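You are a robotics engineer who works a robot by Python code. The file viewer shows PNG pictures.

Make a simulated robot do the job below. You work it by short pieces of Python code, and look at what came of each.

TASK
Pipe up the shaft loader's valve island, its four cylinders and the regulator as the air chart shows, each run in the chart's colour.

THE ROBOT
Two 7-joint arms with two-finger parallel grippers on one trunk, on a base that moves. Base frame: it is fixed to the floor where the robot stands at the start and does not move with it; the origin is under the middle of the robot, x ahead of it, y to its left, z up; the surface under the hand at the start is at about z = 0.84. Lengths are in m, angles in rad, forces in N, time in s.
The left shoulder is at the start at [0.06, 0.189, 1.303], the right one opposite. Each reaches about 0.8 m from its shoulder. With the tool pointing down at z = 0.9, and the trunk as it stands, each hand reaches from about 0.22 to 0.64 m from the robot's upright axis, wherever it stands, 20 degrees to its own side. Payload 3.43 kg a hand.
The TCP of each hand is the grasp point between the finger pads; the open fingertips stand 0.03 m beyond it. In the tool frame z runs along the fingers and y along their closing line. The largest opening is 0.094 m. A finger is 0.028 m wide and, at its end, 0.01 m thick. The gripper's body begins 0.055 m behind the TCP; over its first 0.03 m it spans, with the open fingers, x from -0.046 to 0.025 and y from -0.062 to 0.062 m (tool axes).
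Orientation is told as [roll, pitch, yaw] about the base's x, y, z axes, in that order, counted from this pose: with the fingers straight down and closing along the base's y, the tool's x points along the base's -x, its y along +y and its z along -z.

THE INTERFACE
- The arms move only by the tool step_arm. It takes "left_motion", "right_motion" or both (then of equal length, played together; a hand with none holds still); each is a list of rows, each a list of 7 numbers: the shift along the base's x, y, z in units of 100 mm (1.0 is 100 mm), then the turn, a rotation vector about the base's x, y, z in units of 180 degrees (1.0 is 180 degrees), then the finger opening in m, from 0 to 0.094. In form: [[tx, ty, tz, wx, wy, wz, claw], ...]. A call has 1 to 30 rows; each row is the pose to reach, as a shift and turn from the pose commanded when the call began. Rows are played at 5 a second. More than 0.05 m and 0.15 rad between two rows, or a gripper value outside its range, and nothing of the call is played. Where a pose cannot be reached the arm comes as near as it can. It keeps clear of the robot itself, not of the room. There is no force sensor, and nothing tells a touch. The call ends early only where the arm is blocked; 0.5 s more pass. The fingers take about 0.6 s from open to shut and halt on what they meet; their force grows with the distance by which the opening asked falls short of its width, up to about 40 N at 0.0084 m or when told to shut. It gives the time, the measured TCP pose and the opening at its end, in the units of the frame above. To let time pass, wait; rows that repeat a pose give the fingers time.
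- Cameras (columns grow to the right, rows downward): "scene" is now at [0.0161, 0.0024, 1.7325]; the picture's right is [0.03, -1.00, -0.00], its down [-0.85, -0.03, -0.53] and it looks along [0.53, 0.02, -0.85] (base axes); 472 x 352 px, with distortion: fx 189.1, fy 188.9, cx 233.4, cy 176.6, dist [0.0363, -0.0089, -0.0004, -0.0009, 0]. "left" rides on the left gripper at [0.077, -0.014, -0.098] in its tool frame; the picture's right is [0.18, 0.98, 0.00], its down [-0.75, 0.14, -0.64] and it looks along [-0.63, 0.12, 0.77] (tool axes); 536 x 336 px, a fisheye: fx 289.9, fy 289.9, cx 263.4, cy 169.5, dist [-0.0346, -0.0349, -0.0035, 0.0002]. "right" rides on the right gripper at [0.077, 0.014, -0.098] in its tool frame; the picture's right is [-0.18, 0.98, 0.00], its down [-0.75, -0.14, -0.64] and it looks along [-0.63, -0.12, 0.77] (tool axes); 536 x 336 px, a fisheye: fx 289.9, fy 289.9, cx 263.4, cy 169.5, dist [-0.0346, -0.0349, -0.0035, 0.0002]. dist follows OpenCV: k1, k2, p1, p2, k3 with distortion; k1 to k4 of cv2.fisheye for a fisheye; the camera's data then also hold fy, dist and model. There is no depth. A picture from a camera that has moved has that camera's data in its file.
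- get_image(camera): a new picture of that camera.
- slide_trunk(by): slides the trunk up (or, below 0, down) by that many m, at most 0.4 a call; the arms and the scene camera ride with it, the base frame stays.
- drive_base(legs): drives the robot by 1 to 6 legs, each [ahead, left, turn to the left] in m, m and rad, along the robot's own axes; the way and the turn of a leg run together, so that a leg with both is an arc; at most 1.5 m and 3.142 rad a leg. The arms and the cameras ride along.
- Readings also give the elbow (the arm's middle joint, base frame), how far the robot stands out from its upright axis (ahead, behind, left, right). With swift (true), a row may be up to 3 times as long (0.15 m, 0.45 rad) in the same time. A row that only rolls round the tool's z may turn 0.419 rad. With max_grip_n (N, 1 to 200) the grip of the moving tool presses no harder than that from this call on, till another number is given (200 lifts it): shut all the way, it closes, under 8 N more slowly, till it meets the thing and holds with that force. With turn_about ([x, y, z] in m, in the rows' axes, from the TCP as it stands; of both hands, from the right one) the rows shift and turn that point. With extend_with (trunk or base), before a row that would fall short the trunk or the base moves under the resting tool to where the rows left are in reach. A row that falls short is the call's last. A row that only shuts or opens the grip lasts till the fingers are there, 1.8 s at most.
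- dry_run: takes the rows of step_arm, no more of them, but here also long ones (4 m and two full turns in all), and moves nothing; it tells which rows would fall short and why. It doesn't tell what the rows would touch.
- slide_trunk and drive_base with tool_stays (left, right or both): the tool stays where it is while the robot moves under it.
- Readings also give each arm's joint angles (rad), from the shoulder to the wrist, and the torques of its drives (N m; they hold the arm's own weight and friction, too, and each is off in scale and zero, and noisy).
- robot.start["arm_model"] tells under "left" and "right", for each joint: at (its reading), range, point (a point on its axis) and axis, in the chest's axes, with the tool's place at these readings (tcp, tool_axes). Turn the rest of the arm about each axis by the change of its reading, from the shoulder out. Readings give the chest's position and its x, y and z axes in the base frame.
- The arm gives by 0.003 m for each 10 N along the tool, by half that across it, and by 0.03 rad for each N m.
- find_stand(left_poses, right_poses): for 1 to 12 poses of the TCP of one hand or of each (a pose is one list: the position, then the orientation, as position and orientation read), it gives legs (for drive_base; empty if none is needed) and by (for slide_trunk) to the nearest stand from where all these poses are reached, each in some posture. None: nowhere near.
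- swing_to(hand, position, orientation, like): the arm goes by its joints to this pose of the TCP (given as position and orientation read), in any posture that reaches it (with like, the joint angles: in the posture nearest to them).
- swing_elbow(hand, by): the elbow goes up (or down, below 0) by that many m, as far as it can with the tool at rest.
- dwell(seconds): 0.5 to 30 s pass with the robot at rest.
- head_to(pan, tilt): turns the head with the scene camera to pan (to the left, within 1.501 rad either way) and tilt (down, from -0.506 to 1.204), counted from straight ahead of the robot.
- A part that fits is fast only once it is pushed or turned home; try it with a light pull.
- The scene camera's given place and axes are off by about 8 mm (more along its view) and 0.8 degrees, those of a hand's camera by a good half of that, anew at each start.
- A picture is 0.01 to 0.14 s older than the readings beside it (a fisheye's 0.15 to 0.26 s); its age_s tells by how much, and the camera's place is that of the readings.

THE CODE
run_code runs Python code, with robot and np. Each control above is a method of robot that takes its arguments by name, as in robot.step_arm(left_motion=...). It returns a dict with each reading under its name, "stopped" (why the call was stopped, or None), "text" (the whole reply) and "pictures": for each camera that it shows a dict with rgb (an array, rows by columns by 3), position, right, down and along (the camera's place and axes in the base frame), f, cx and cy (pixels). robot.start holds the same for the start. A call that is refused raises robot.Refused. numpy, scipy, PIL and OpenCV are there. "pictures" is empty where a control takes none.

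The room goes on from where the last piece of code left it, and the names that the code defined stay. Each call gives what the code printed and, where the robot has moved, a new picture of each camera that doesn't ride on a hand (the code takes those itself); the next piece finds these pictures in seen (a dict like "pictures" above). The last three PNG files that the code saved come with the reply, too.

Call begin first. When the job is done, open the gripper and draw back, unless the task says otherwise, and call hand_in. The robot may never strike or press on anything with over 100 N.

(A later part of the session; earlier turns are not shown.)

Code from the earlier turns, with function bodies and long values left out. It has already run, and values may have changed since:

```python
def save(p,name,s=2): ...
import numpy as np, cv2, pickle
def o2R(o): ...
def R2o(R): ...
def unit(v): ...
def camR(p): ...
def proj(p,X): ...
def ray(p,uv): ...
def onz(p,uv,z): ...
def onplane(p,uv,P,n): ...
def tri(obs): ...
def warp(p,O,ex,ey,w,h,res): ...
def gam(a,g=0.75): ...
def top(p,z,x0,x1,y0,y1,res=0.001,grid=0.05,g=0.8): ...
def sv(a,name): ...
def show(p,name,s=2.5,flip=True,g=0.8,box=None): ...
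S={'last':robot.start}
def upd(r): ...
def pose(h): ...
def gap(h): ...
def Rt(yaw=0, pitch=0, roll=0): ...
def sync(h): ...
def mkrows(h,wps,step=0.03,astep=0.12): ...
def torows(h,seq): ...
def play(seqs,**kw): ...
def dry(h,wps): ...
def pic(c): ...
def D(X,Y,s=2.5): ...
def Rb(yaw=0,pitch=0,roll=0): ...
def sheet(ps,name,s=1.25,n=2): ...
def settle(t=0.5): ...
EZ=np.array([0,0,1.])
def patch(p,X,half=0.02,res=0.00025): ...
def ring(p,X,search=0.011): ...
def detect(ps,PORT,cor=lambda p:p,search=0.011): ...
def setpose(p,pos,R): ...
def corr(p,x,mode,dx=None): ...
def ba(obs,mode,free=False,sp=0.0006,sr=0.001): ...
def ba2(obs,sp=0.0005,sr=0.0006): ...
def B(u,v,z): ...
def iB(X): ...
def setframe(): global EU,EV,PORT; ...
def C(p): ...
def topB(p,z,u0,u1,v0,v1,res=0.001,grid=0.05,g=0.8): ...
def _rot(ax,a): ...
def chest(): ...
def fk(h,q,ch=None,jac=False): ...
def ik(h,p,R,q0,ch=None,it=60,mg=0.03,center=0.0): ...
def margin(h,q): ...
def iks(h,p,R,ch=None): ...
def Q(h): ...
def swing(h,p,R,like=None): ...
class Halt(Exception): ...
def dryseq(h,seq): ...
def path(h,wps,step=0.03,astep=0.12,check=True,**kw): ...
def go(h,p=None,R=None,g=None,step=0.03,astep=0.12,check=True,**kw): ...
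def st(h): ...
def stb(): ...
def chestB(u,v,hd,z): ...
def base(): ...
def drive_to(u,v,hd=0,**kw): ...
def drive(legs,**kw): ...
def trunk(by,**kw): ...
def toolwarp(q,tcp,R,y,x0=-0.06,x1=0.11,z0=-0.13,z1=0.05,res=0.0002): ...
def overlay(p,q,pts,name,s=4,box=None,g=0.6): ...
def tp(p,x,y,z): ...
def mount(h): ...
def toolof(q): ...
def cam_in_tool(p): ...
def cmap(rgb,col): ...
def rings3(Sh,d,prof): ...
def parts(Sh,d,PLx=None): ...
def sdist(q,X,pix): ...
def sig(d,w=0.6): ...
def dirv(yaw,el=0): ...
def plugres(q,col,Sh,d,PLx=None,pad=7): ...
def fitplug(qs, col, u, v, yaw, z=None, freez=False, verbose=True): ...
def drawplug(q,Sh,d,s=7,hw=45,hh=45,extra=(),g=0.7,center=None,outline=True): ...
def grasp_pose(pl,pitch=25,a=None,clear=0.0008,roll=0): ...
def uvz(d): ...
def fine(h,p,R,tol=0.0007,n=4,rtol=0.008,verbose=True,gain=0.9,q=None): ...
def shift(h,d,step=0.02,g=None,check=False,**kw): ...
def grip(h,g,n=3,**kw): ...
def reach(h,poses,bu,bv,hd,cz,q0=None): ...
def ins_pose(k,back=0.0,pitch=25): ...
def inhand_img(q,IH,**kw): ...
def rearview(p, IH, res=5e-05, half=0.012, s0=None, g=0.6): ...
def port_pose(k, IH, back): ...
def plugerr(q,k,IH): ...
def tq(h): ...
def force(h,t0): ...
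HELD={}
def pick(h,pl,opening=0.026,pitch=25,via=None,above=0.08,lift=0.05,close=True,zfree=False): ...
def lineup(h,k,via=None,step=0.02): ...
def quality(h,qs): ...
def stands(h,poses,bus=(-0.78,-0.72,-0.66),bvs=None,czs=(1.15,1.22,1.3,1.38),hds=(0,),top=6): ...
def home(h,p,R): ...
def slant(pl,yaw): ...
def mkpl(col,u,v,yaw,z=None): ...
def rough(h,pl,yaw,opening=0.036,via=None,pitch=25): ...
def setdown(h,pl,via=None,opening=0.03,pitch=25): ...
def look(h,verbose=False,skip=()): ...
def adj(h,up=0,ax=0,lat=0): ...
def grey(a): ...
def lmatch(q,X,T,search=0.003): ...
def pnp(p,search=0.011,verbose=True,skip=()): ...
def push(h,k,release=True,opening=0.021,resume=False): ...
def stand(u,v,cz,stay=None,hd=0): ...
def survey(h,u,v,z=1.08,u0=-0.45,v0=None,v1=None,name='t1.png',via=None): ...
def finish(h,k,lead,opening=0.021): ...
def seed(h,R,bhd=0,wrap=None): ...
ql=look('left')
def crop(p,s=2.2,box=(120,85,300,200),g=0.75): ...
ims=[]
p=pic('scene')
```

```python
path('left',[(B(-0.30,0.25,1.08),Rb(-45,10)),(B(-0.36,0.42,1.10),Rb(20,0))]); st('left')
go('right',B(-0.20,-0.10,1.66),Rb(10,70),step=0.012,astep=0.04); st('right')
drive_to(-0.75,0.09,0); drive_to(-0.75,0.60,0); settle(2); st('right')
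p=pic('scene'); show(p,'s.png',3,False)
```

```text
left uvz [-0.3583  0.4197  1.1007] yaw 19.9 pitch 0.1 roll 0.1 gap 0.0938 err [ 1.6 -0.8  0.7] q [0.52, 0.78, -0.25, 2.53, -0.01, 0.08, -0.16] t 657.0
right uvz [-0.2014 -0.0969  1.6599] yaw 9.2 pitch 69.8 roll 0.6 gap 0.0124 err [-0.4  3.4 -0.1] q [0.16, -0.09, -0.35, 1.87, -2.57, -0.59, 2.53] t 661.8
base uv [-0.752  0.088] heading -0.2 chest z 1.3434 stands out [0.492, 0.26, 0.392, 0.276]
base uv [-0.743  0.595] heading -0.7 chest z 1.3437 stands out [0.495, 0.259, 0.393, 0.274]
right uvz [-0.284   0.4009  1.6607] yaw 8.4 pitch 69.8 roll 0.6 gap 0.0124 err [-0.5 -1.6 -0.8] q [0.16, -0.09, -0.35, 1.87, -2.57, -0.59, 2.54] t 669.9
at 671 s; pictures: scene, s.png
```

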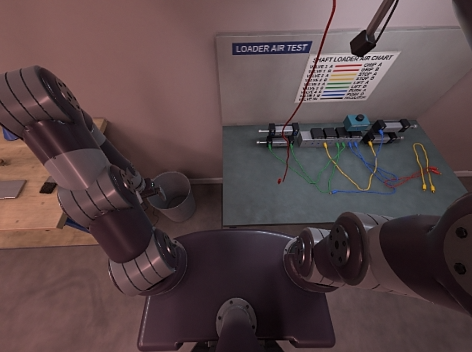

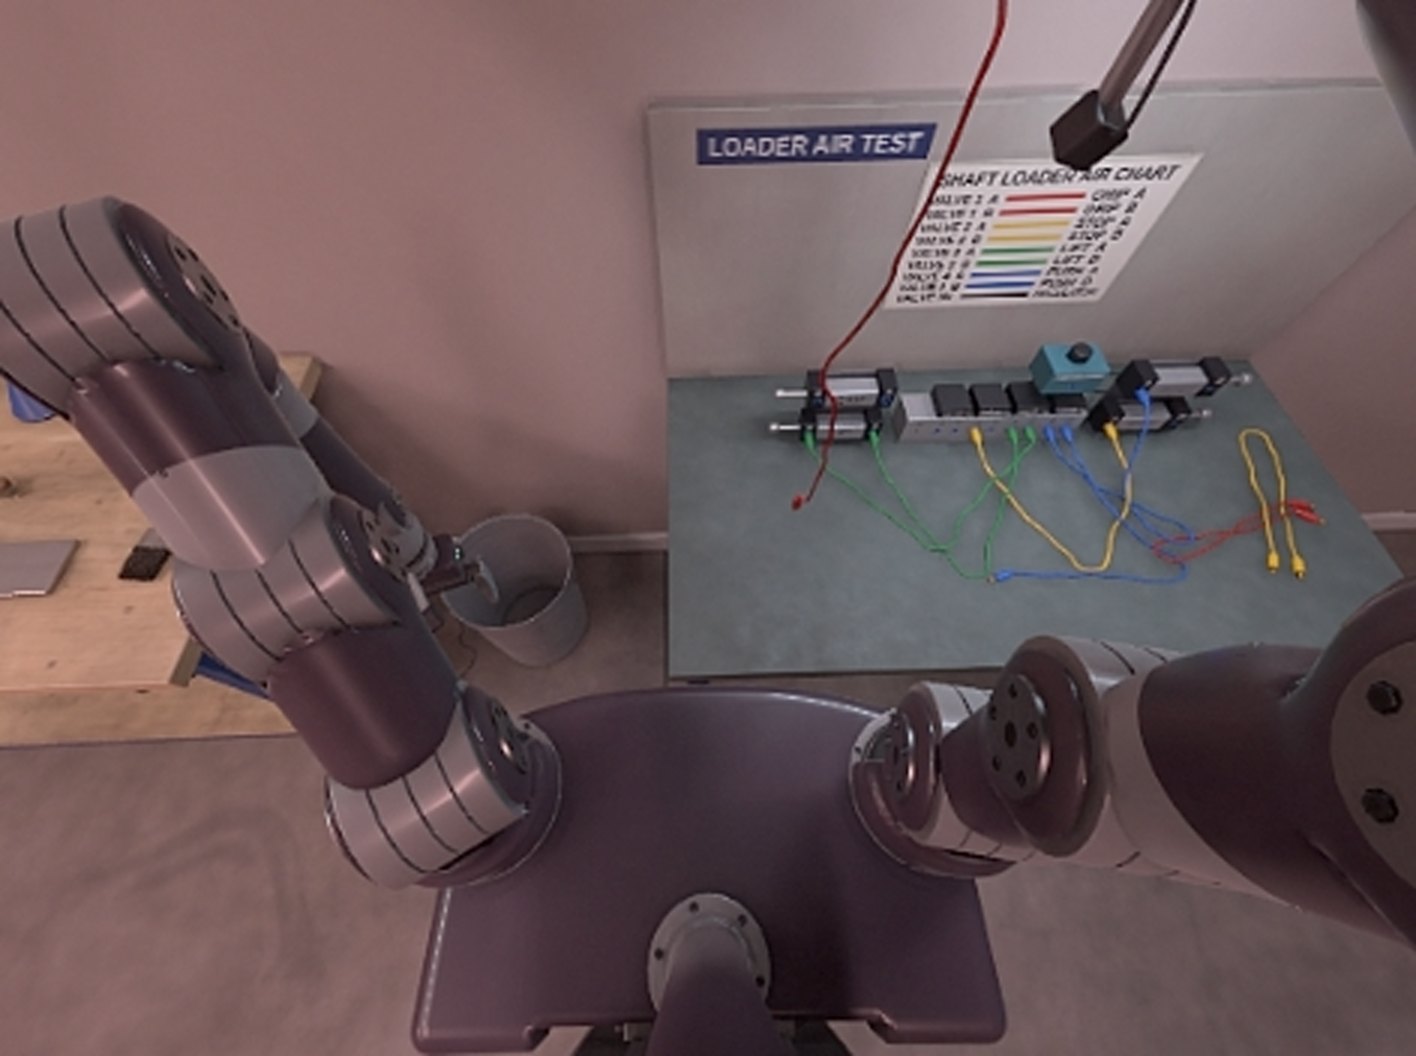

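```python
go('right',B(-0.26,0.50,1.60),Rb(22,70),step=0.01,astep=0.04); settle(3); st('right')
go('right',B(-0.26,0.50,1.535),None,step=0.008); st('right')
go('right',B(-0.30,0.34,1.35),Rb(0,70),step=0.012,astep=0.04); settle(); st('right')
p=pic('scene'); show(p,'s.png',5,False,box=(200,60,420,260))
```

```text
right uvz [-0.2611  0.4969  1.6002] yaw 21.9 pitch 69.7 roll -0.3 gap 0.0124 err [-1.9 -2.7  0.2] q [-0.09, -0.06, -0.26, 2.0, -2.31, -0.39, 2.24] t 681.3
right uvz [-0.2602  0.4953  1.535 ] yaw 21.9 pitch 69.9 roll -0.3 gap 0.0124 err [-1.5 -4.5  0. ] q [-0.09, -0.09, -0.18, 2.18, -1.66, -0.28, 1.55] t 684.0
right uvz [-0.3007  0.3373  1.35  ] yaw -0.4 pitch 69.9 roll 0.3 gap 0.0124 err [-1.4 -2.3  0. ] q [0.34, -0.14, 0.38, 2.43, -0.47, -0.79, 0.22] t 690.6
at 691 s; pictures: scene, s.png
```

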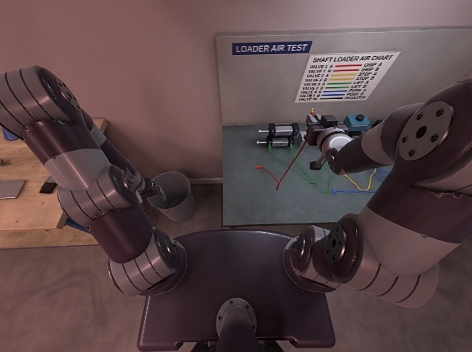

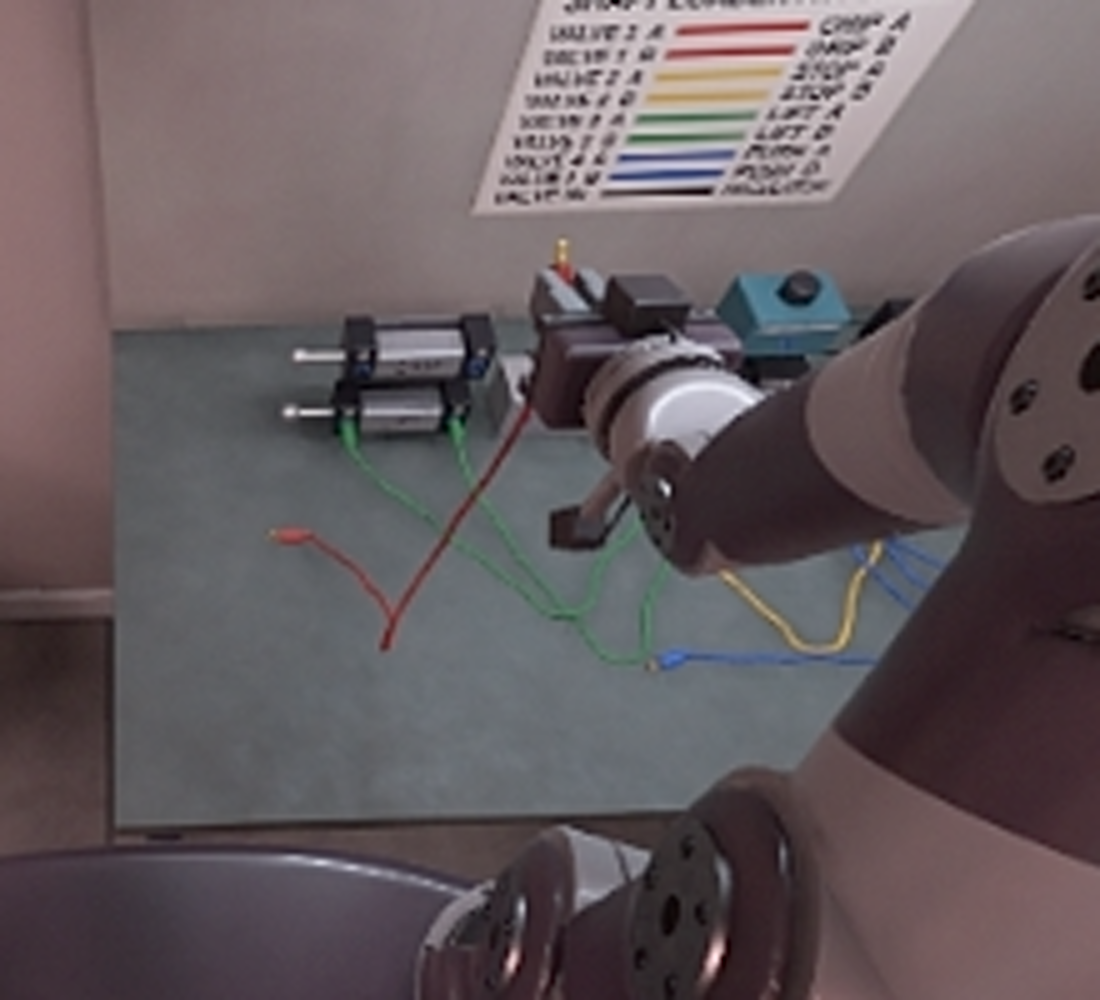

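```python
go('right',B(-0.28,0.26,1.27),None,step=0.015)
drive_to(-0.745,0.42,0,tool_stays='right'); st('right')
trunk(1.2-chest()[0][2]); st('right'); st('left')
go('right',B(-0.26,0.23,1.08),Rb(0,45),step=0.015,astep=0.06); st('right')
go('right',B(-0.21,0.22,1.0),Rb(0,10),step=0.015,astep=0.06); settle(); st('right')
q=look('right',True); sv(np.hstack([inhand_img(q,HELD['right'],s=4,hw=45,hh=60),rearview(q,HELD['right'])]),'p.png'); show(q,'r.png')
```

```text
base uv [-0.74   0.423] heading -0.3 chest z 1.3427 stands out [0.497, 0.258, 0.391, 0.262]
right uvz [-0.2811  0.2564  1.2691] yaw -0.3 pitch 69.8 roll 0.3 gap 0.0124 err [0. 0. 0.] q [-0.12, 0.07, 0.6, 2.33, 0.12, -1.08, -0.02] t 696.8
right uvz [-0.2814  0.2569  1.1273] yaw -0.3 pitch 69.8 roll 0.2 gap 0.0124 err [0. 0. 0.] q [-0.12, 0.08, 0.6, 2.33, 0.12, -1.08, -0.02] t 699.1
left uvz [-0.44    0.7512  0.9588] yaw 19.7 pitch 0.2 roll 0.1 gap 0.0938 err [0. 0. 0.] q [0.52, 0.78, -0.25, 2.53, -0.01, 0.08, -0.16] t 699.1
right uvz [-0.2598  0.2309  1.0789] yaw 0.1 pitch 44.9 roll 0.0 gap 0.0124 err [ 0.4  0.8 -1.1] q [0.01, 0.2, 0.41, 2.17, -0.03, -0.42, 0.01] t 701.2
right uvz [-0.2092  0.22    1.0001] yaw -0.0 pitch 10.0 roll 0.1 gap 0.0124 err [ 0.7 -0.2  0.1] q [0.03, 0.74, 0.09, 1.67, 0.02, 0.46, -0.05] t 705.3
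pnp ['1B'] res 0.02 d uvz mm [ 0.2  0.9 -0.4] rot mrad [0.3 0.1 0.4]
at 705 s; pictures: scene, p.png, r.png
```

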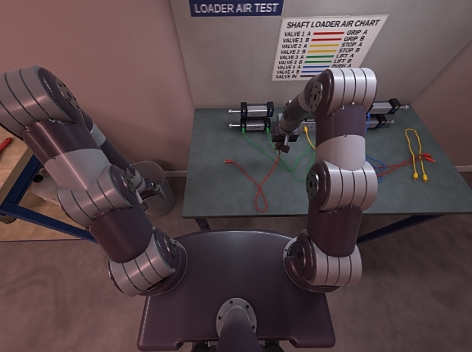

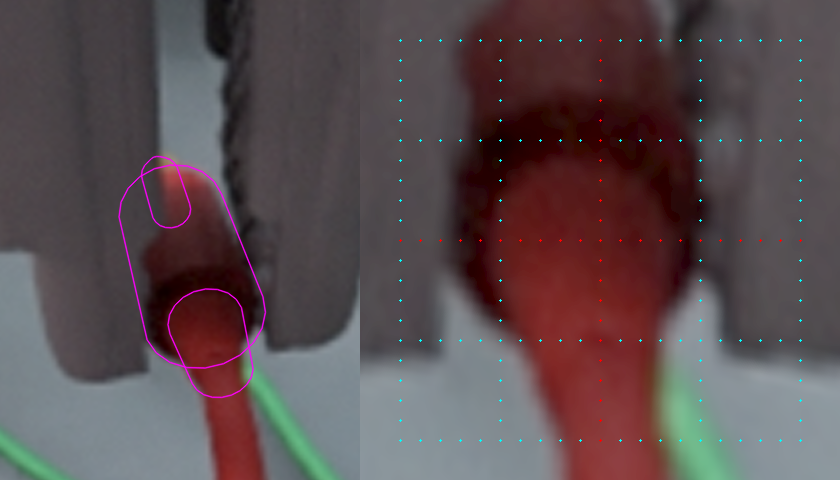

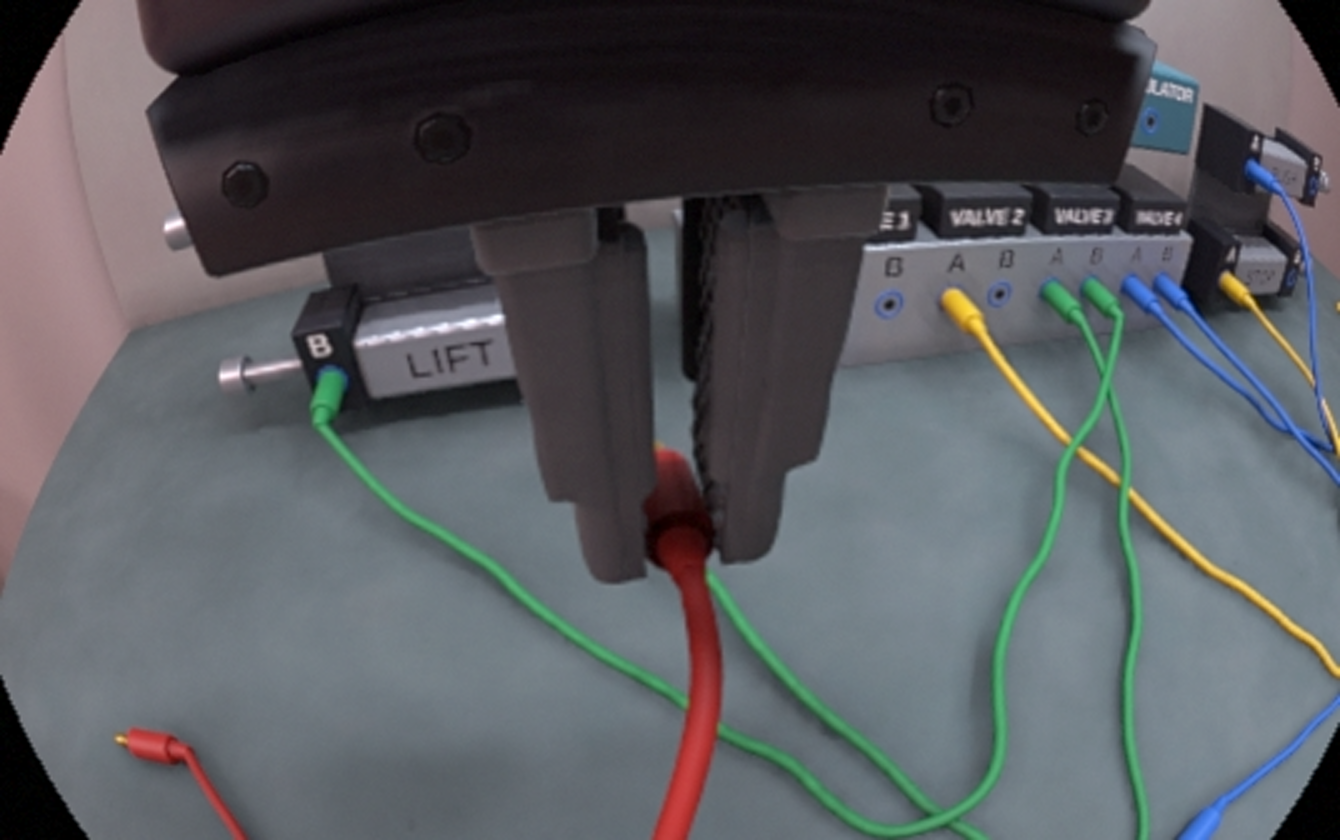

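```python
shift('left',EZ*0.13,step=0.03,check=True)
adj('right',0.2,0)
go('right',B(-0.18,0.13,0.98),Rb(0,10),step=0.02)
stand(-0.70,0.22,1.18,'right'); st('right'); st('left')
q=lineup('right','1B',via=[(B(-0.12,0.075,0.95),Rb(0,18))])
q=push('right','1B'); show(q,'r.png')
```

```text
base uv [-0.7    0.221] heading -0.0 chest z 1.1988 stands out [0.557, 0.262, 0.393, 0.266]
right uvz [-0.1797  0.1294  0.9811] yaw -0.1 pitch 10.0 roll 0.2 gap 0.0124 err [0. 0. 0.] q [-0.23, 0.72, 0.14, 1.65, -0.08, 0.47, 0.3] t 714.3
left uvz [-0.4017  0.5489  1.0873] yaw 19.6 pitch 0.1 roll 0.1 gap 0.0938 err [0. 0. 0.] q [0.53, 0.37, -0.4, 2.53, -0.0, 0.64, -0.19] t 714.3
right uvz [-0.0449  0.0699  0.9071] yaw 0.0 pitch 25.4 roll 0.3 gap 0.0124 err [-1.8 -1.2 -1.7] q [-0.08, 1.13, 0.09, 1.2, -0.1, 0.28, 0.17] t 719.4
lined up 1B [-3.5 -0.1  0.4] rings 10
  cmd -14.5 shoulder [-14.1   0.8   1. ] F [-0.   0.4 -0. ] gap 0.0124 marks 9
  cmd -11.5 shoulder [-11.7   0.    0.8] F [1.5 1.4 0.1] gap 0.0124 marks 11
  cmd -7.5 shoulder [-8.   0.   0.8] F [ 1.9  1.7 -0.1] gap 0.0124 marks 11
  cmd -2.5 shoulder [-5.9  0.1  0.8] F [ 9.   1.7 -3.2] gap 0.0124 marks 11
  cmd 0.5 shoulder [-2.6  0.1  0.6] F [ 8.7  1.8 -2.3] gap 0.0124 marks 10
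  cmd 3.5 shoulder [-0.8 -0.   0.6] F [11.   0.3 -1.1] gap 0.0124 marks 9
  cmd 6.0 shoulder [-0.7 -0.   0.6] F [14.8  1.6 -2. ] gap 0.0124 marks 9
  cmd -2.7 shoulder [-0.8  0.   0.5] F [-4.   1.8 -0.2] gap 0.0124 marks 9
  light pull: moved -0.1 mm
at 734 s; pictures: scene, push.png, r.png
```

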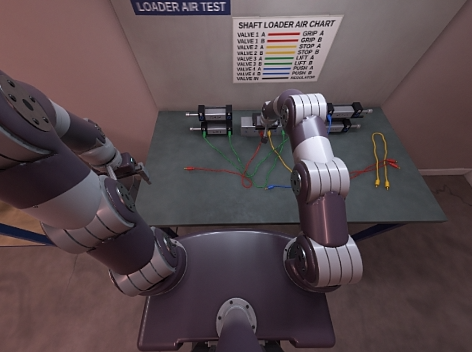

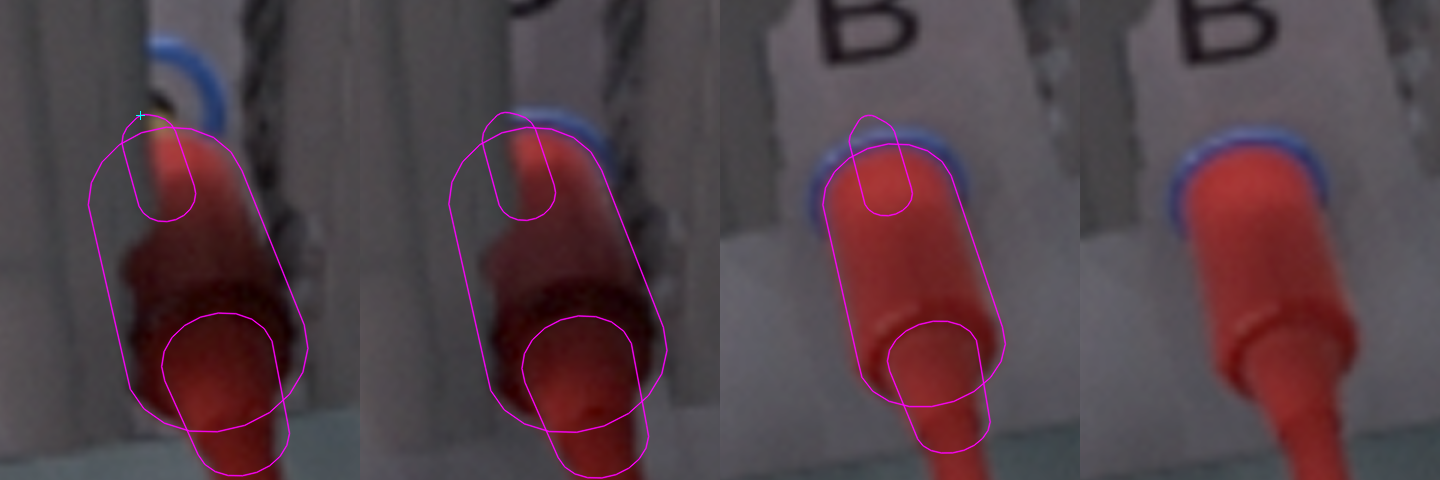

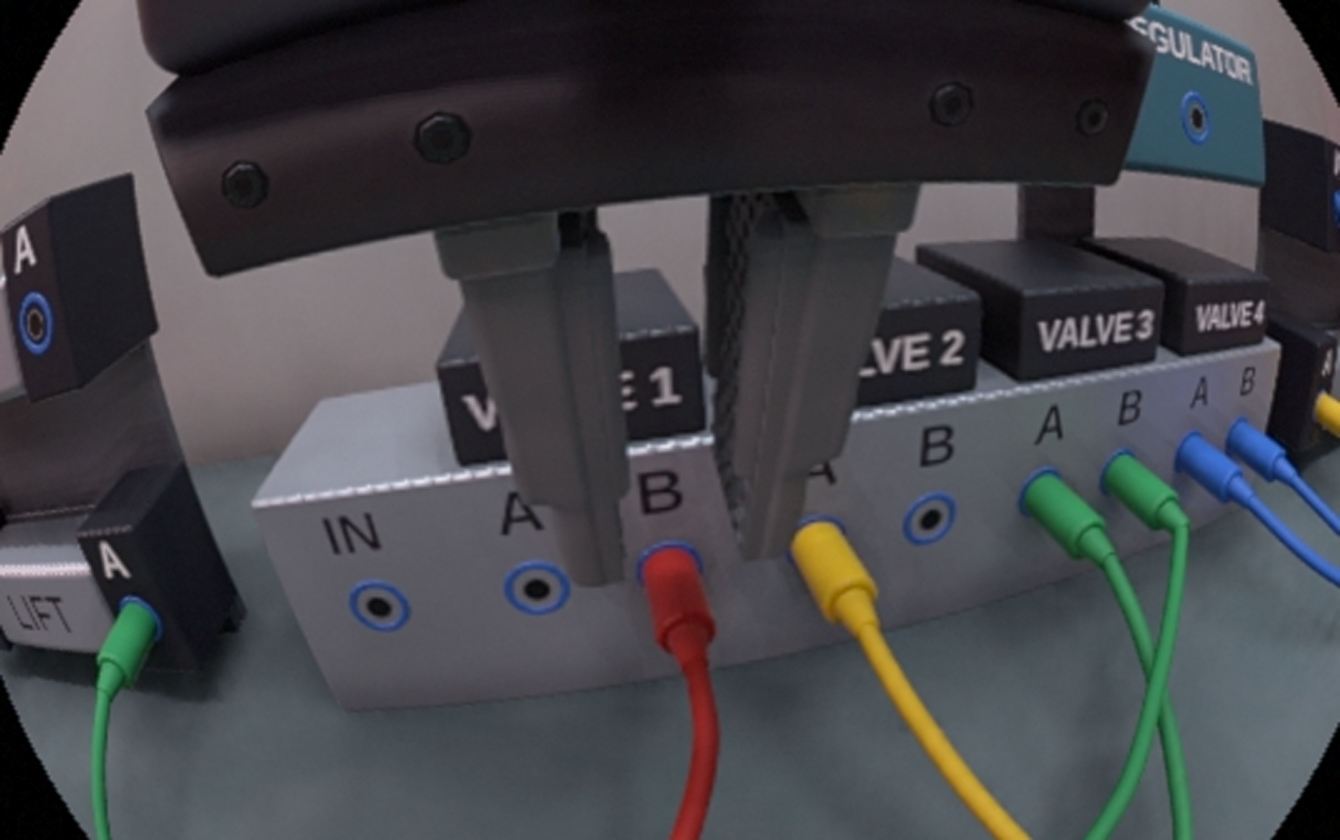

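```python
path('right',[(B(-0.10,0.06,1.03),None,0.094),(B(-0.33,-0.05,1.10),Rb(0,0))])
ql=survey('left',-0.30,0.45,1.05,v0=0.0,v1=0.7)
```

```text
at 739 s; pictures: scene, t1.png
```

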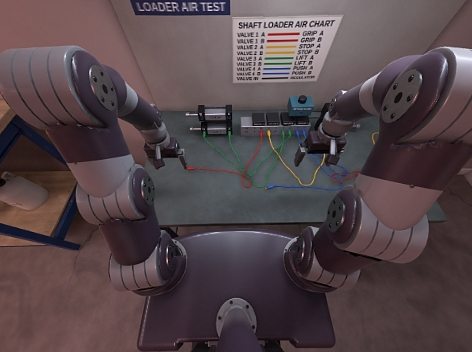

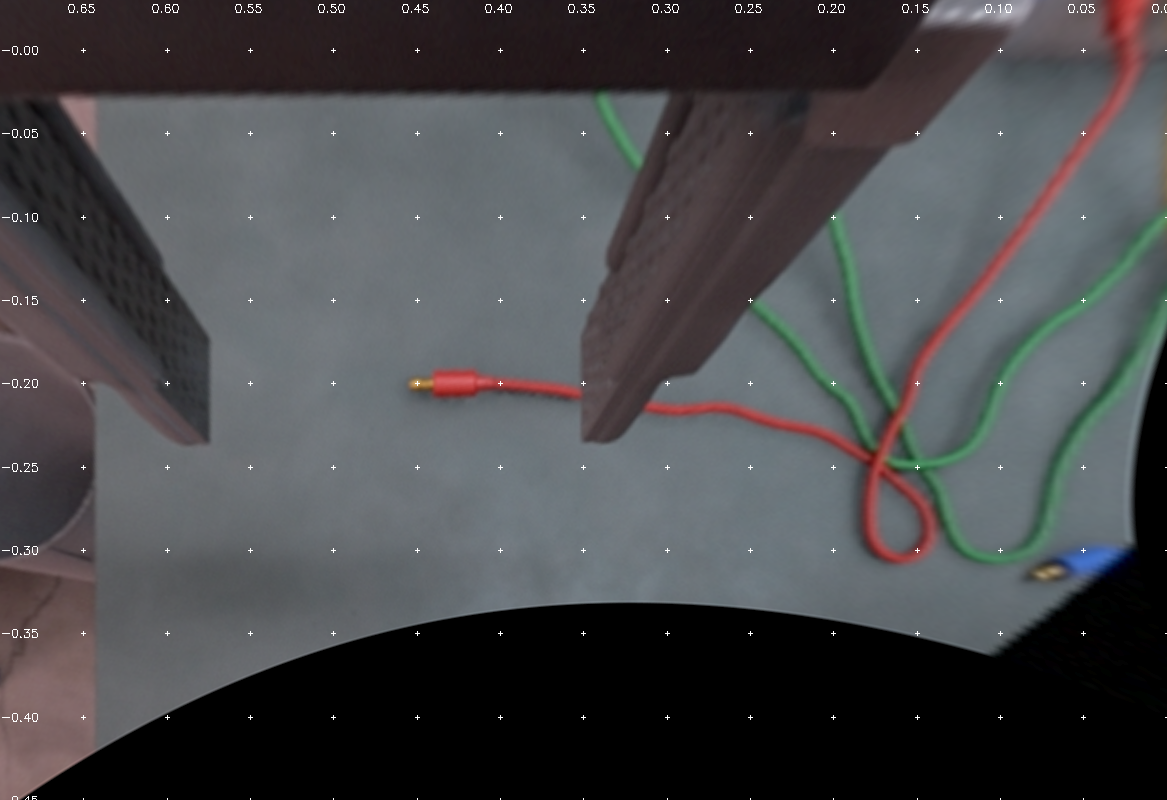

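```python
r1b=fitplug(ql,'red',-0.2,0.441,90); gp=grasp_pose(r1b)
o=stands('left',[gp,(gp[0]+EZ*0.08,gp[1])],bvs=(0.05,0.13,0.22),bus=(-0.66,-0.70),czs=(1.18,1.25),top=5)
o=stands('left',[ins_pose('GB'),ins_pose('GB',0.05)],bvs=(0.05,0.13,0.22),bus=(-0.66,-0.70,-0.74),czs=(1.18,1.25),top=8)
stand(-0.70,0.13,1.23)
q=pick('left',r1b,opening=0.03,via=[(B(-0.24,0.40,1.0),Rb(50,10))]); st('left')
```

```text
red plug u -0.2003 v 0.4414 yaw 91.2 z 0.8470 el 0.0 rms 0.135
m 0.42 u -0.66 v 0.05 hd 0 cz 1.25 [[0.22, 0.96, 0.64, 1.19, -1.06, 0.5, 2.36], [0.22, 0.75, 0.56, 1.4, -0.95, 0.53, 2.24]]
m 0.38 u -0.66 v 0.13 hd 0 cz 1.25 [[0.02, 0.94, 0.67, 1.22, -0.98, 0.54, 2.48], [0.02, 0.73, 0.57, 1.45, -0.89, 0.58, 2.37]]
m 0.36 u -0.66 v 0.05 hd 0 cz 1.18 [[0.22, 0.78, 0.58, 1.38, -0.97, 0.53, 2.26], [0.22, 0.61, 0.46, 1.54, -0.82, 0.6, 2.08]]
m 0.35 u -0.70 v 0.05 hd 0 cz 1.25 [[0.2, 1.11, 0.46, 1.12, -0.89, 0.56, 2.19], [0.2, 0.89, 0.42, 1.3, -0.82, 0.61, 2.09]]
m 0.31 u -0.66 v 0.22 hd 0 cz 1.25 [[-0.2, 0.98, 0.6, 1.23, -0.82, 0.6, 2.54], [-0.2, 0.78, 0.51, 1.45, -0.75, 0.65, 2.45]]
m 0.33 u -0.70 v 0.22 hd 0 cz 1.18 [[-0.08, 0.92, 0.23, 1.02, -0.07, 0.54, 0.13], [-0.09, 0.72, 0.34, 1.28, -0.11, 0.38, 0.18]]
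m 0.33 u -0.70 v 0.13 hd 0 cz 1.18 [[0.09, 0.92, 0.23, 1.01, 0.07, 0.54, -0.14], [0.1, 0.72, 0.34, 1.28, 0.11, 0.38, -0.19]]
m 0.31 u -0.66 v 0.05 hd 0 cz 1.18 [[0.25, 0.81, 0.29, 1.16, 0.23, 0.47, -0.44], [0.28, 0.64, 0.37, 1.39, 0.36, 0.34, -0.6]]
m 0.30 u -0.70 v 0.05 hd 0 cz 1.18 [[0.23, 0.99, 0.18, 0.94, 0.17, 0.61, -0.36], [0.26, 0.77, 0.31, 1.21, 0.25, 0.44, -0.47]]
m 0.27 u -0.70 v 0.05 hd 0 cz 1.25 [[0.23, 1.12, 0.21, 0.88, 0.2, 0.51, -0.39], [0.26, 0.91, 0.34, 1.16, 0.34, 0.33, -0.56]]
m 0.25 u -0.66 v 0.13 hd 0 cz 1.18 [[0.09, 0.75, 0.32, 1.23, 0.1, 0.41, -0.18], [0.11, 0.58, 0.4, 1.46, 0.17, 0.27, -0.26]]
m 0.25 u -0.66 v 0.22 hd 0 cz 1.18 [[-0.09, 0.75, 0.32, 1.23, -0.1, 0.41, 0.17], [-0.1, 0.58, 0.4, 1.46, -0.16, 0.27, 0.25]]
m 0.24 u -0.70 v 0.13 hd 0 cz 1.25 [[0.09, 1.06, 0.26, 0.96, 0.09, 0.43, -0.16], [0.1, 0.86, 0.38, 1.22, 0.16, 0.25, -0.24]]
base uv [-0.706  0.129] heading 0.0 chest z 1.2269 stands out [0.448, 0.262, 0.289, 0.333]
red plug u -0.2018 v 0.4400 yaw 90.9 z 0.8470 el 0.0 rms 0.083
red plug u -0.2012 v 0.4400 yaw 90.8 z 0.8470 el 0.0 rms 0.103
red plug u -0.2014 v 0.4404 yaw 90.6 z 0.8470 el 0.0 rms 0.106
in tool before closing [-13.9   1.4  36.8] [-0.906 -0.001  0.422]
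gap 0.0119
gap 0.0119
left uvz [-0.2005  0.4136  0.9253] yaw 90.6 pitch 25.1 roll 0.3 gap 0.0119 err [0.4 2.8 1.2] q [0.02, 1.2, -0.22, 1.73, -0.85, 0.6, 2.31] t 754.1
at 754 s; pictures: scene, pick.png
```

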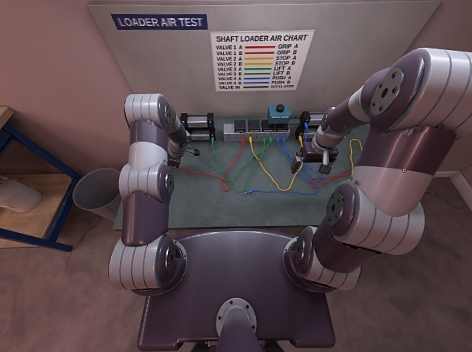

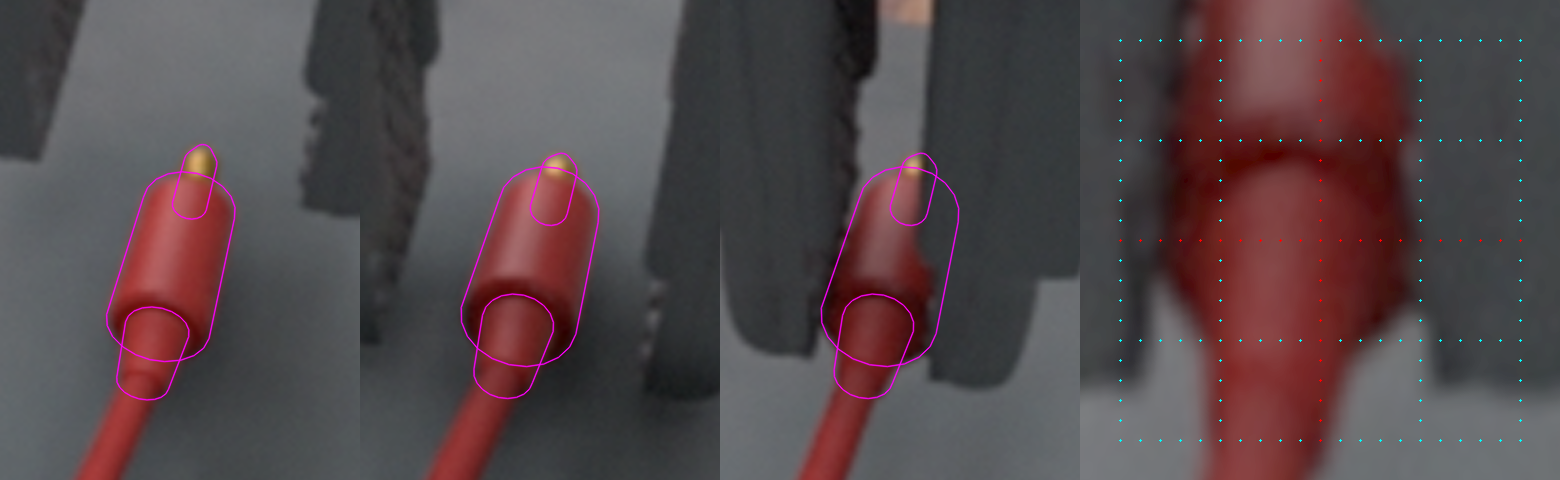

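```python
adj('left',-0.3,0,0.3)
path('left',[(B(-0.18,0.39,0.99),Rb(45,12)),(B(-0.15,0.365,1.02),Rb(0,12))],step=0.02,astep=0.1)
stand(-0.70,0.13,1.18,'left'); st('left')
q=lineup('left','GB')
q=push('left','GB'); show(q,'l.png')
```

```text
left uvz [-0.1507  0.3675  1.0214] yaw 0.3 pitch 11.9 roll -0.1 gap 0.0118 err [0. 0. 0.] q [0.11, 0.87, -0.27, 1.78, 0.04, 0.55, -0.14] t 759.4
left uvz [-0.0445  0.3629  1.002 ] yaw -0.2 pitch 25.2 roll 0.1 gap 0.0119 err [ 1.2 -2.  -1.5] q [0.1, 1.09, -0.27, 1.45, 0.1, 0.43, -0.18] t 765.9
lined up GB [-2.6 -0.5  0. ] rings 4
  cmd -13.6 shoulder [-13.9  -0.5  -0.6] F [ 0.7 -0.1  0.1] gap 0.0119 marks 3
  cmd -10.6 shoulder [-11.6   0.5   0.6] F [ 1.  -2.6  2.5] gap 0.0119 marks 3
  cmd -6.6 shoulder [-8.8  0.4  0.5] F [ 4.6 -2.7  1.1] gap 0.0119 marks 3
  cmd -1.6 shoulder [-5.2  0.5  0.6] F [ 7.4 -1.1  0.4] gap 0.0119 marks 3
  cmd 1.4 shoulder [-4.   0.3  0.8] F [11.4 -1.1  2. ] gap 0.0119 marks 3
  cmd 4.4 shoulder [-0.7  0.3  0.7] F [ 9.1 -1.1  0.5] gap 0.0119 marks 3
  cmd 6.9 shoulder [0.5 0.5 0.6] F [13.4 -2.5  1.9] gap 0.0119 marks 3
  cmd -1.5 shoulder [0.3 0.4 0.5] F [-7.7 -2.4  4.3] gap 0.0119 marks 3
  light pull: moved -0.1 mm
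at 780 s; pictures: scene, push.png, l.png
```

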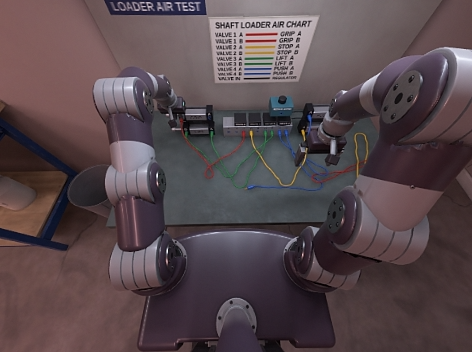

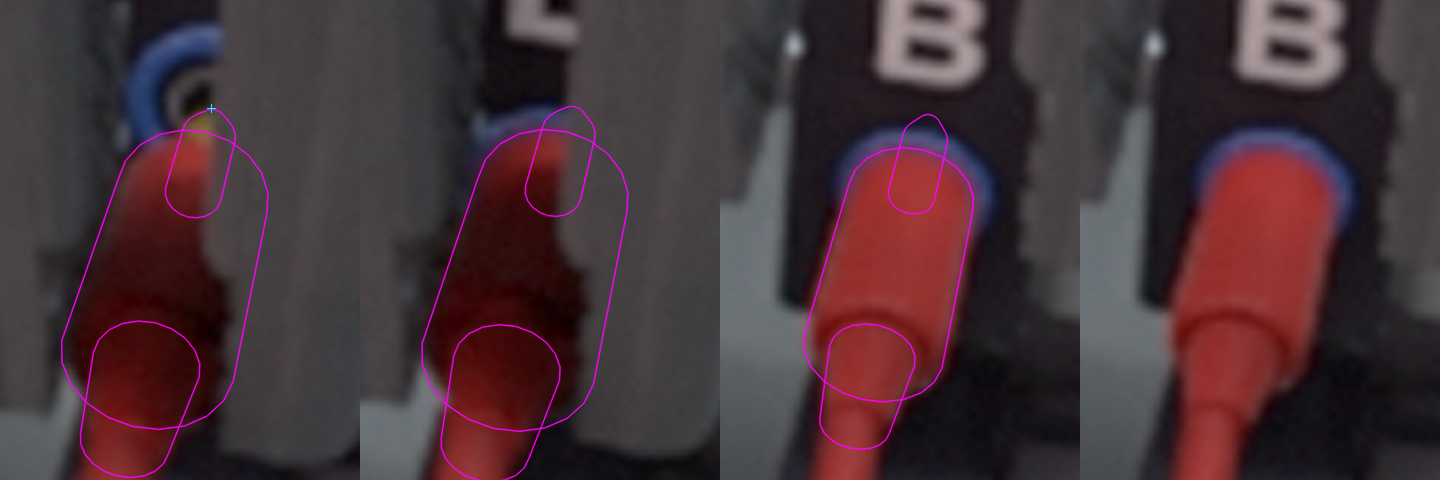

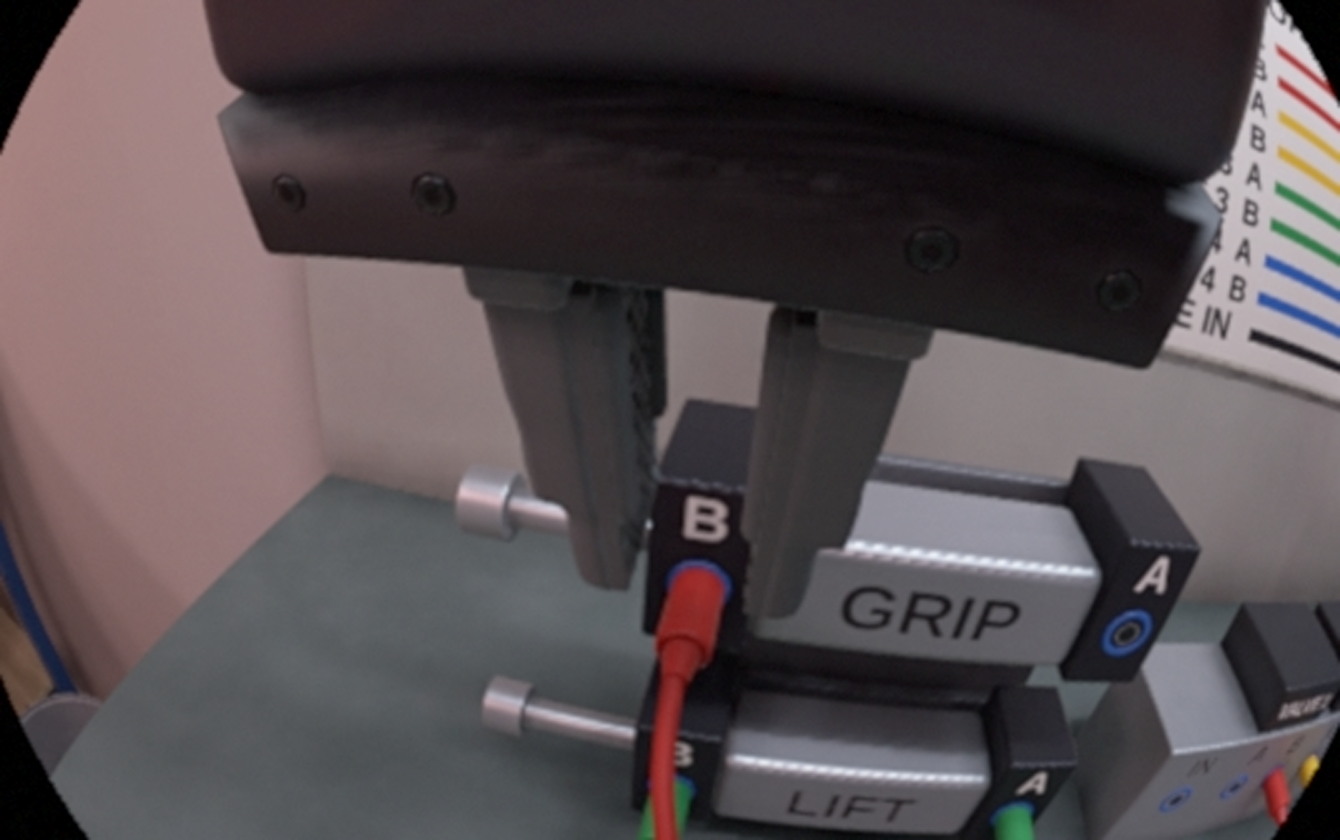

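```python
path('left',[(B(-0.12,0.365,1.09),None,0.094),(B(-0.33,0.36,1.12),Rb(0,0))])
stand(-0.72,-0.25,1.29)
q=survey('right',-0.34,-0.43,1.06,v0=-0.68,v1=-0.1); show(q,'r.png')
sv(topB(q,0.845,-0.42,0.03,-0.66,-0.12,0.0004),'t1.png')
```

```text
base uv [-0.721 -0.253] heading -0.4 chest z 1.2853 stands out [0.42, 0.263, 0.292, 0.332]
at 789 s; pictures: scene, r.png, t1.png
```

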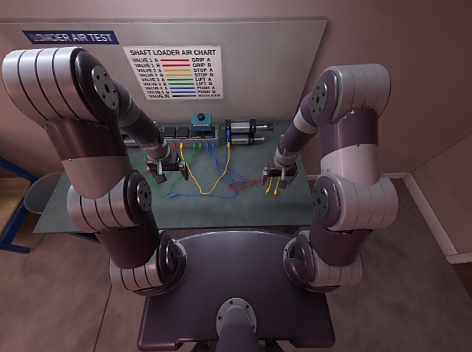

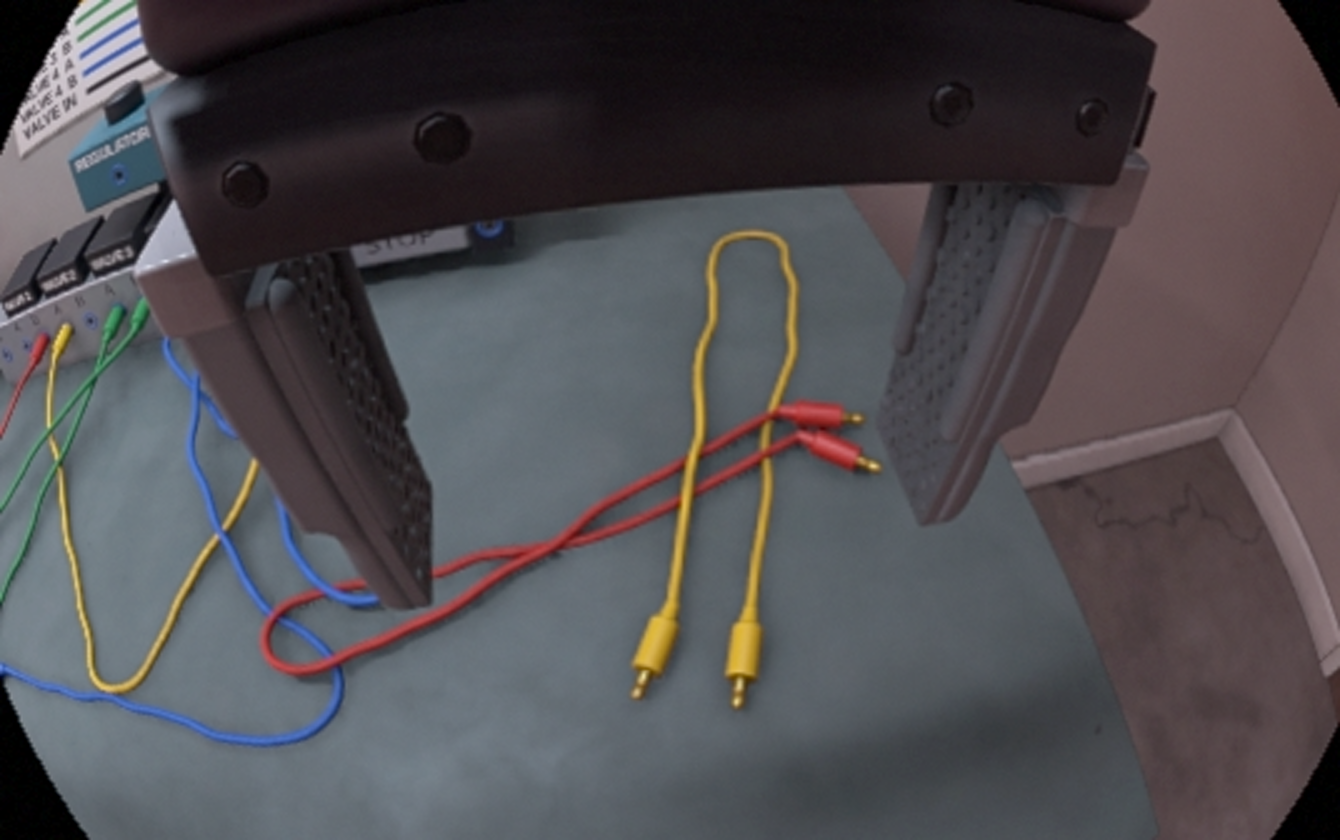

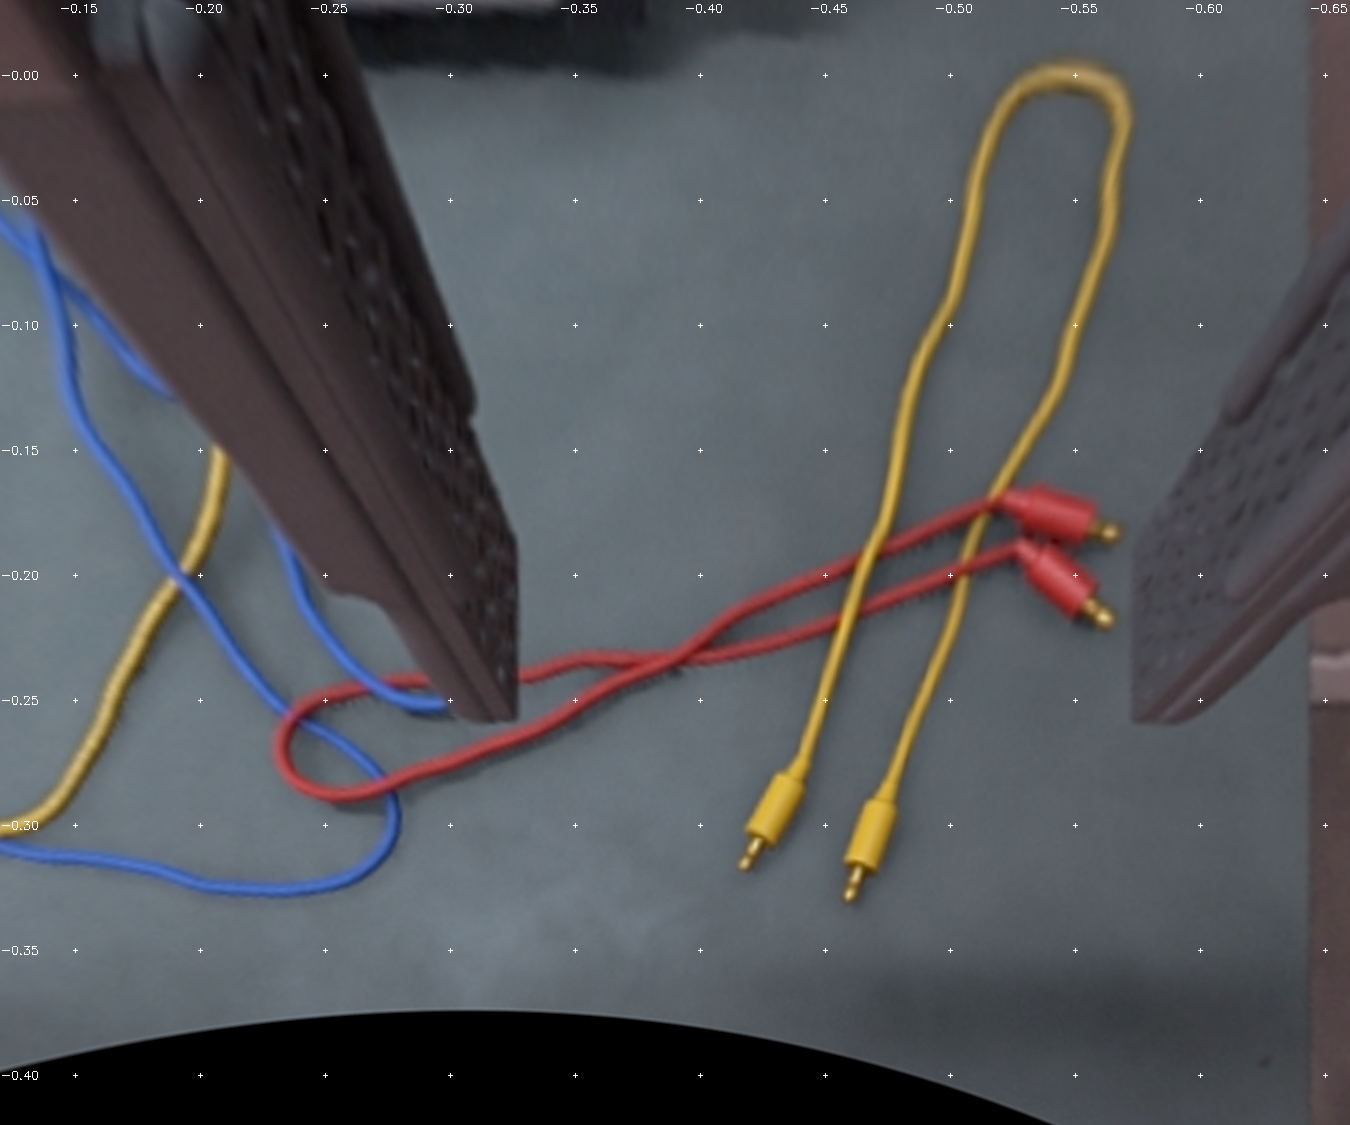

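```python
y2a=fitplug(q,'yellow',-0.306,-0.424,152); y2b=fitplug(q,'yellow',-0.317,-0.464,163)
gp=grasp_pose(y2a); S['wrap']=1
o=stands('right',[gp,(gp[0]+EZ*0.08,gp[1])],bvs=(-0.55,-0.45,-0.38,-0.3,-0.22),bus=(-0.66,-0.73),czs=(1.27,1.34,1.40),top=12)
S['wrap']=0
o=stands('right',[ins_pose('SB'),ins_pose('SB',0.05)],bvs=(-0.38,-0.3,-0.22),bus=(-0.66,-0.70,-0.73),czs=(1.18,1.24),top=5)
```

```text
yellow plug u -0.3062 v -0.4237 yaw 150.9 z 0.8470 el -0.0 rms 0.086
yellow plug u -0.3177 v -0.4635 yaw 160.0 z 0.8470 el -0.0 rms 0.094
m 0.25 u -0.66 v -0.45 hd 0 cz 1.34 [[-0.38, 1.37, 0.42, 1.01, 0.54, 0.7, -2.73], [-0.38, 1.1, 0.45, 1.25, 0.53, 0.71, -2.72]]
m 0.23 u -0.66 v -0.45 hd 0 cz 1.40 [[-0.38, 1.66, 0.26, 0.85, 0.52, 0.73, -2.7], [-0.38, 1.29, 0.45, 1.06, 0.54, 0.7, -2.73]]
m 0.21 u -0.66 v -0.45 hd 0 cz 1.27 [[-0.38, 1.13, 0.45, 1.22, 0.53, 0.7, -2.72], [-0.38, 0.93, 0.35, 1.46, 0.51, 0.75, -2.69]]
m 0.18 u -0.66 v -0.38 hd 0 cz 1.27 [[-0.22, 1.01, 0.66, 1.17, 0.45, 0.7, -2.82], [-0.22, 0.84, 0.48, 1.47, 0.44, 0.73, -2.79]]
m 0.18 u -0.66 v -0.38 hd 0 cz 1.34 [[-0.22, 1.25, 0.64, 0.94, 0.46, 0.69, -2.82], [-0.22, 0.98, 0.64, 1.2, 0.45, 0.7, -2.82]]
m 0.18 u -0.66 v -0.38 hd 0 cz 1.40 [[-0.22, 1.54, 0.47, 0.81, 0.45, 0.7, -2.81], [-0.22, 1.17, 0.66, 1.0, 0.46, 0.69, -2.82]]
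m 0.16 u -0.66 v -0.55 hd 0 cz 1.34 [[-0.58, 1.6, 0.1, 0.93, 0.55, 0.8, -2.5], [-0.58, 1.3, 0.18, 1.16, 0.56, 0.79, -2.51]]
m 0.14 u -0.66 v -0.55 hd 0 cz 1.27 [[-0.58, 1.33, 0.18, 1.14, 0.56, 0.78, -2.51], [-0.58, 1.13, 0.13, 1.35, 0.54, 0.82, -2.48]]
m 0.11 u -0.66 v -0.30 hd 0 cz 1.27 [[-0.02, 0.91, 0.86, 1.05, 0.32, 0.74, -2.89], [-0.02, 0.75, 0.64, 1.41, 0.32, 0.76, -2.89]]
m 0.11 u -0.66 v -0.30 hd 0 cz 1.40 [[-0.02, 1.46, 0.66, 0.69, 0.32, 0.74, -2.9], [-0.02, 1.08, 0.87, 0.87, 0.32, 0.74, -2.9]]
m 0.11 u -0.66 v -0.30 hd 0 cz 1.34 [[-0.02, 1.17, 0.84, 0.81, 0.32, 0.74, -2.9], [-0.02, 0.88, 0.84, 1.09, 0.32, 0.74, -2.89]]
m 0.10 u -0.73 v -0.30 hd 0 cz 1.34 [[-0.02, 1.62, 0.02, 1.04, 0.28, 0.86, -2.84], [-0.02, 1.33, 0.08, 1.28, 0.29, 0.85, -2.85]]
m 0.30 u -0.66 v -0.38 hd 0 cz 1.18 [[-0.4, 1.11, 0.26, 0.94, -0.38, 0.45, 0.71], [-0.44, 0.9, 0.43, 1.14, -0.6, 0.32, 0.97]]
m 0.25 u -0.70 v -0.30 hd 0 cz 1.18 [[-0.23, 1.18, 0.21, 0.86, -0.21, 0.47, 0.4], [-0.25, 0.97, 0.35, 1.13, -0.38, 0.29, 0.59]]
m 0.24 u -0.66 v -0.38 hd 0 cz 1.24 [[-0.4, 1.28, 0.24, 0.84, -0.42, 0.41, 0.75], [-0.44, 1.05, 0.47, 1.0, -0.7, 0.28, 1.08]]
m 0.21 u -0.70 v -0.22 hd 0 cz 1.18 [[-0.08, 1.12, 0.26, 0.93, -0.09, 0.4, 0.16], [-0.09, 0.92, 0.39, 1.19, -0.18, 0.22, 0.26]]
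m 0.20 u -0.70 v -0.30 hd 0 cz 1.24 [[-0.23, 1.36, 0.18, 0.75, -0.23, 0.44, 0.42], [-0.25, 1.12, 0.37, 1.01, -0.46, 0.24, 0.68]]
at 789 s; pictures: none, as the robot has not moved
```

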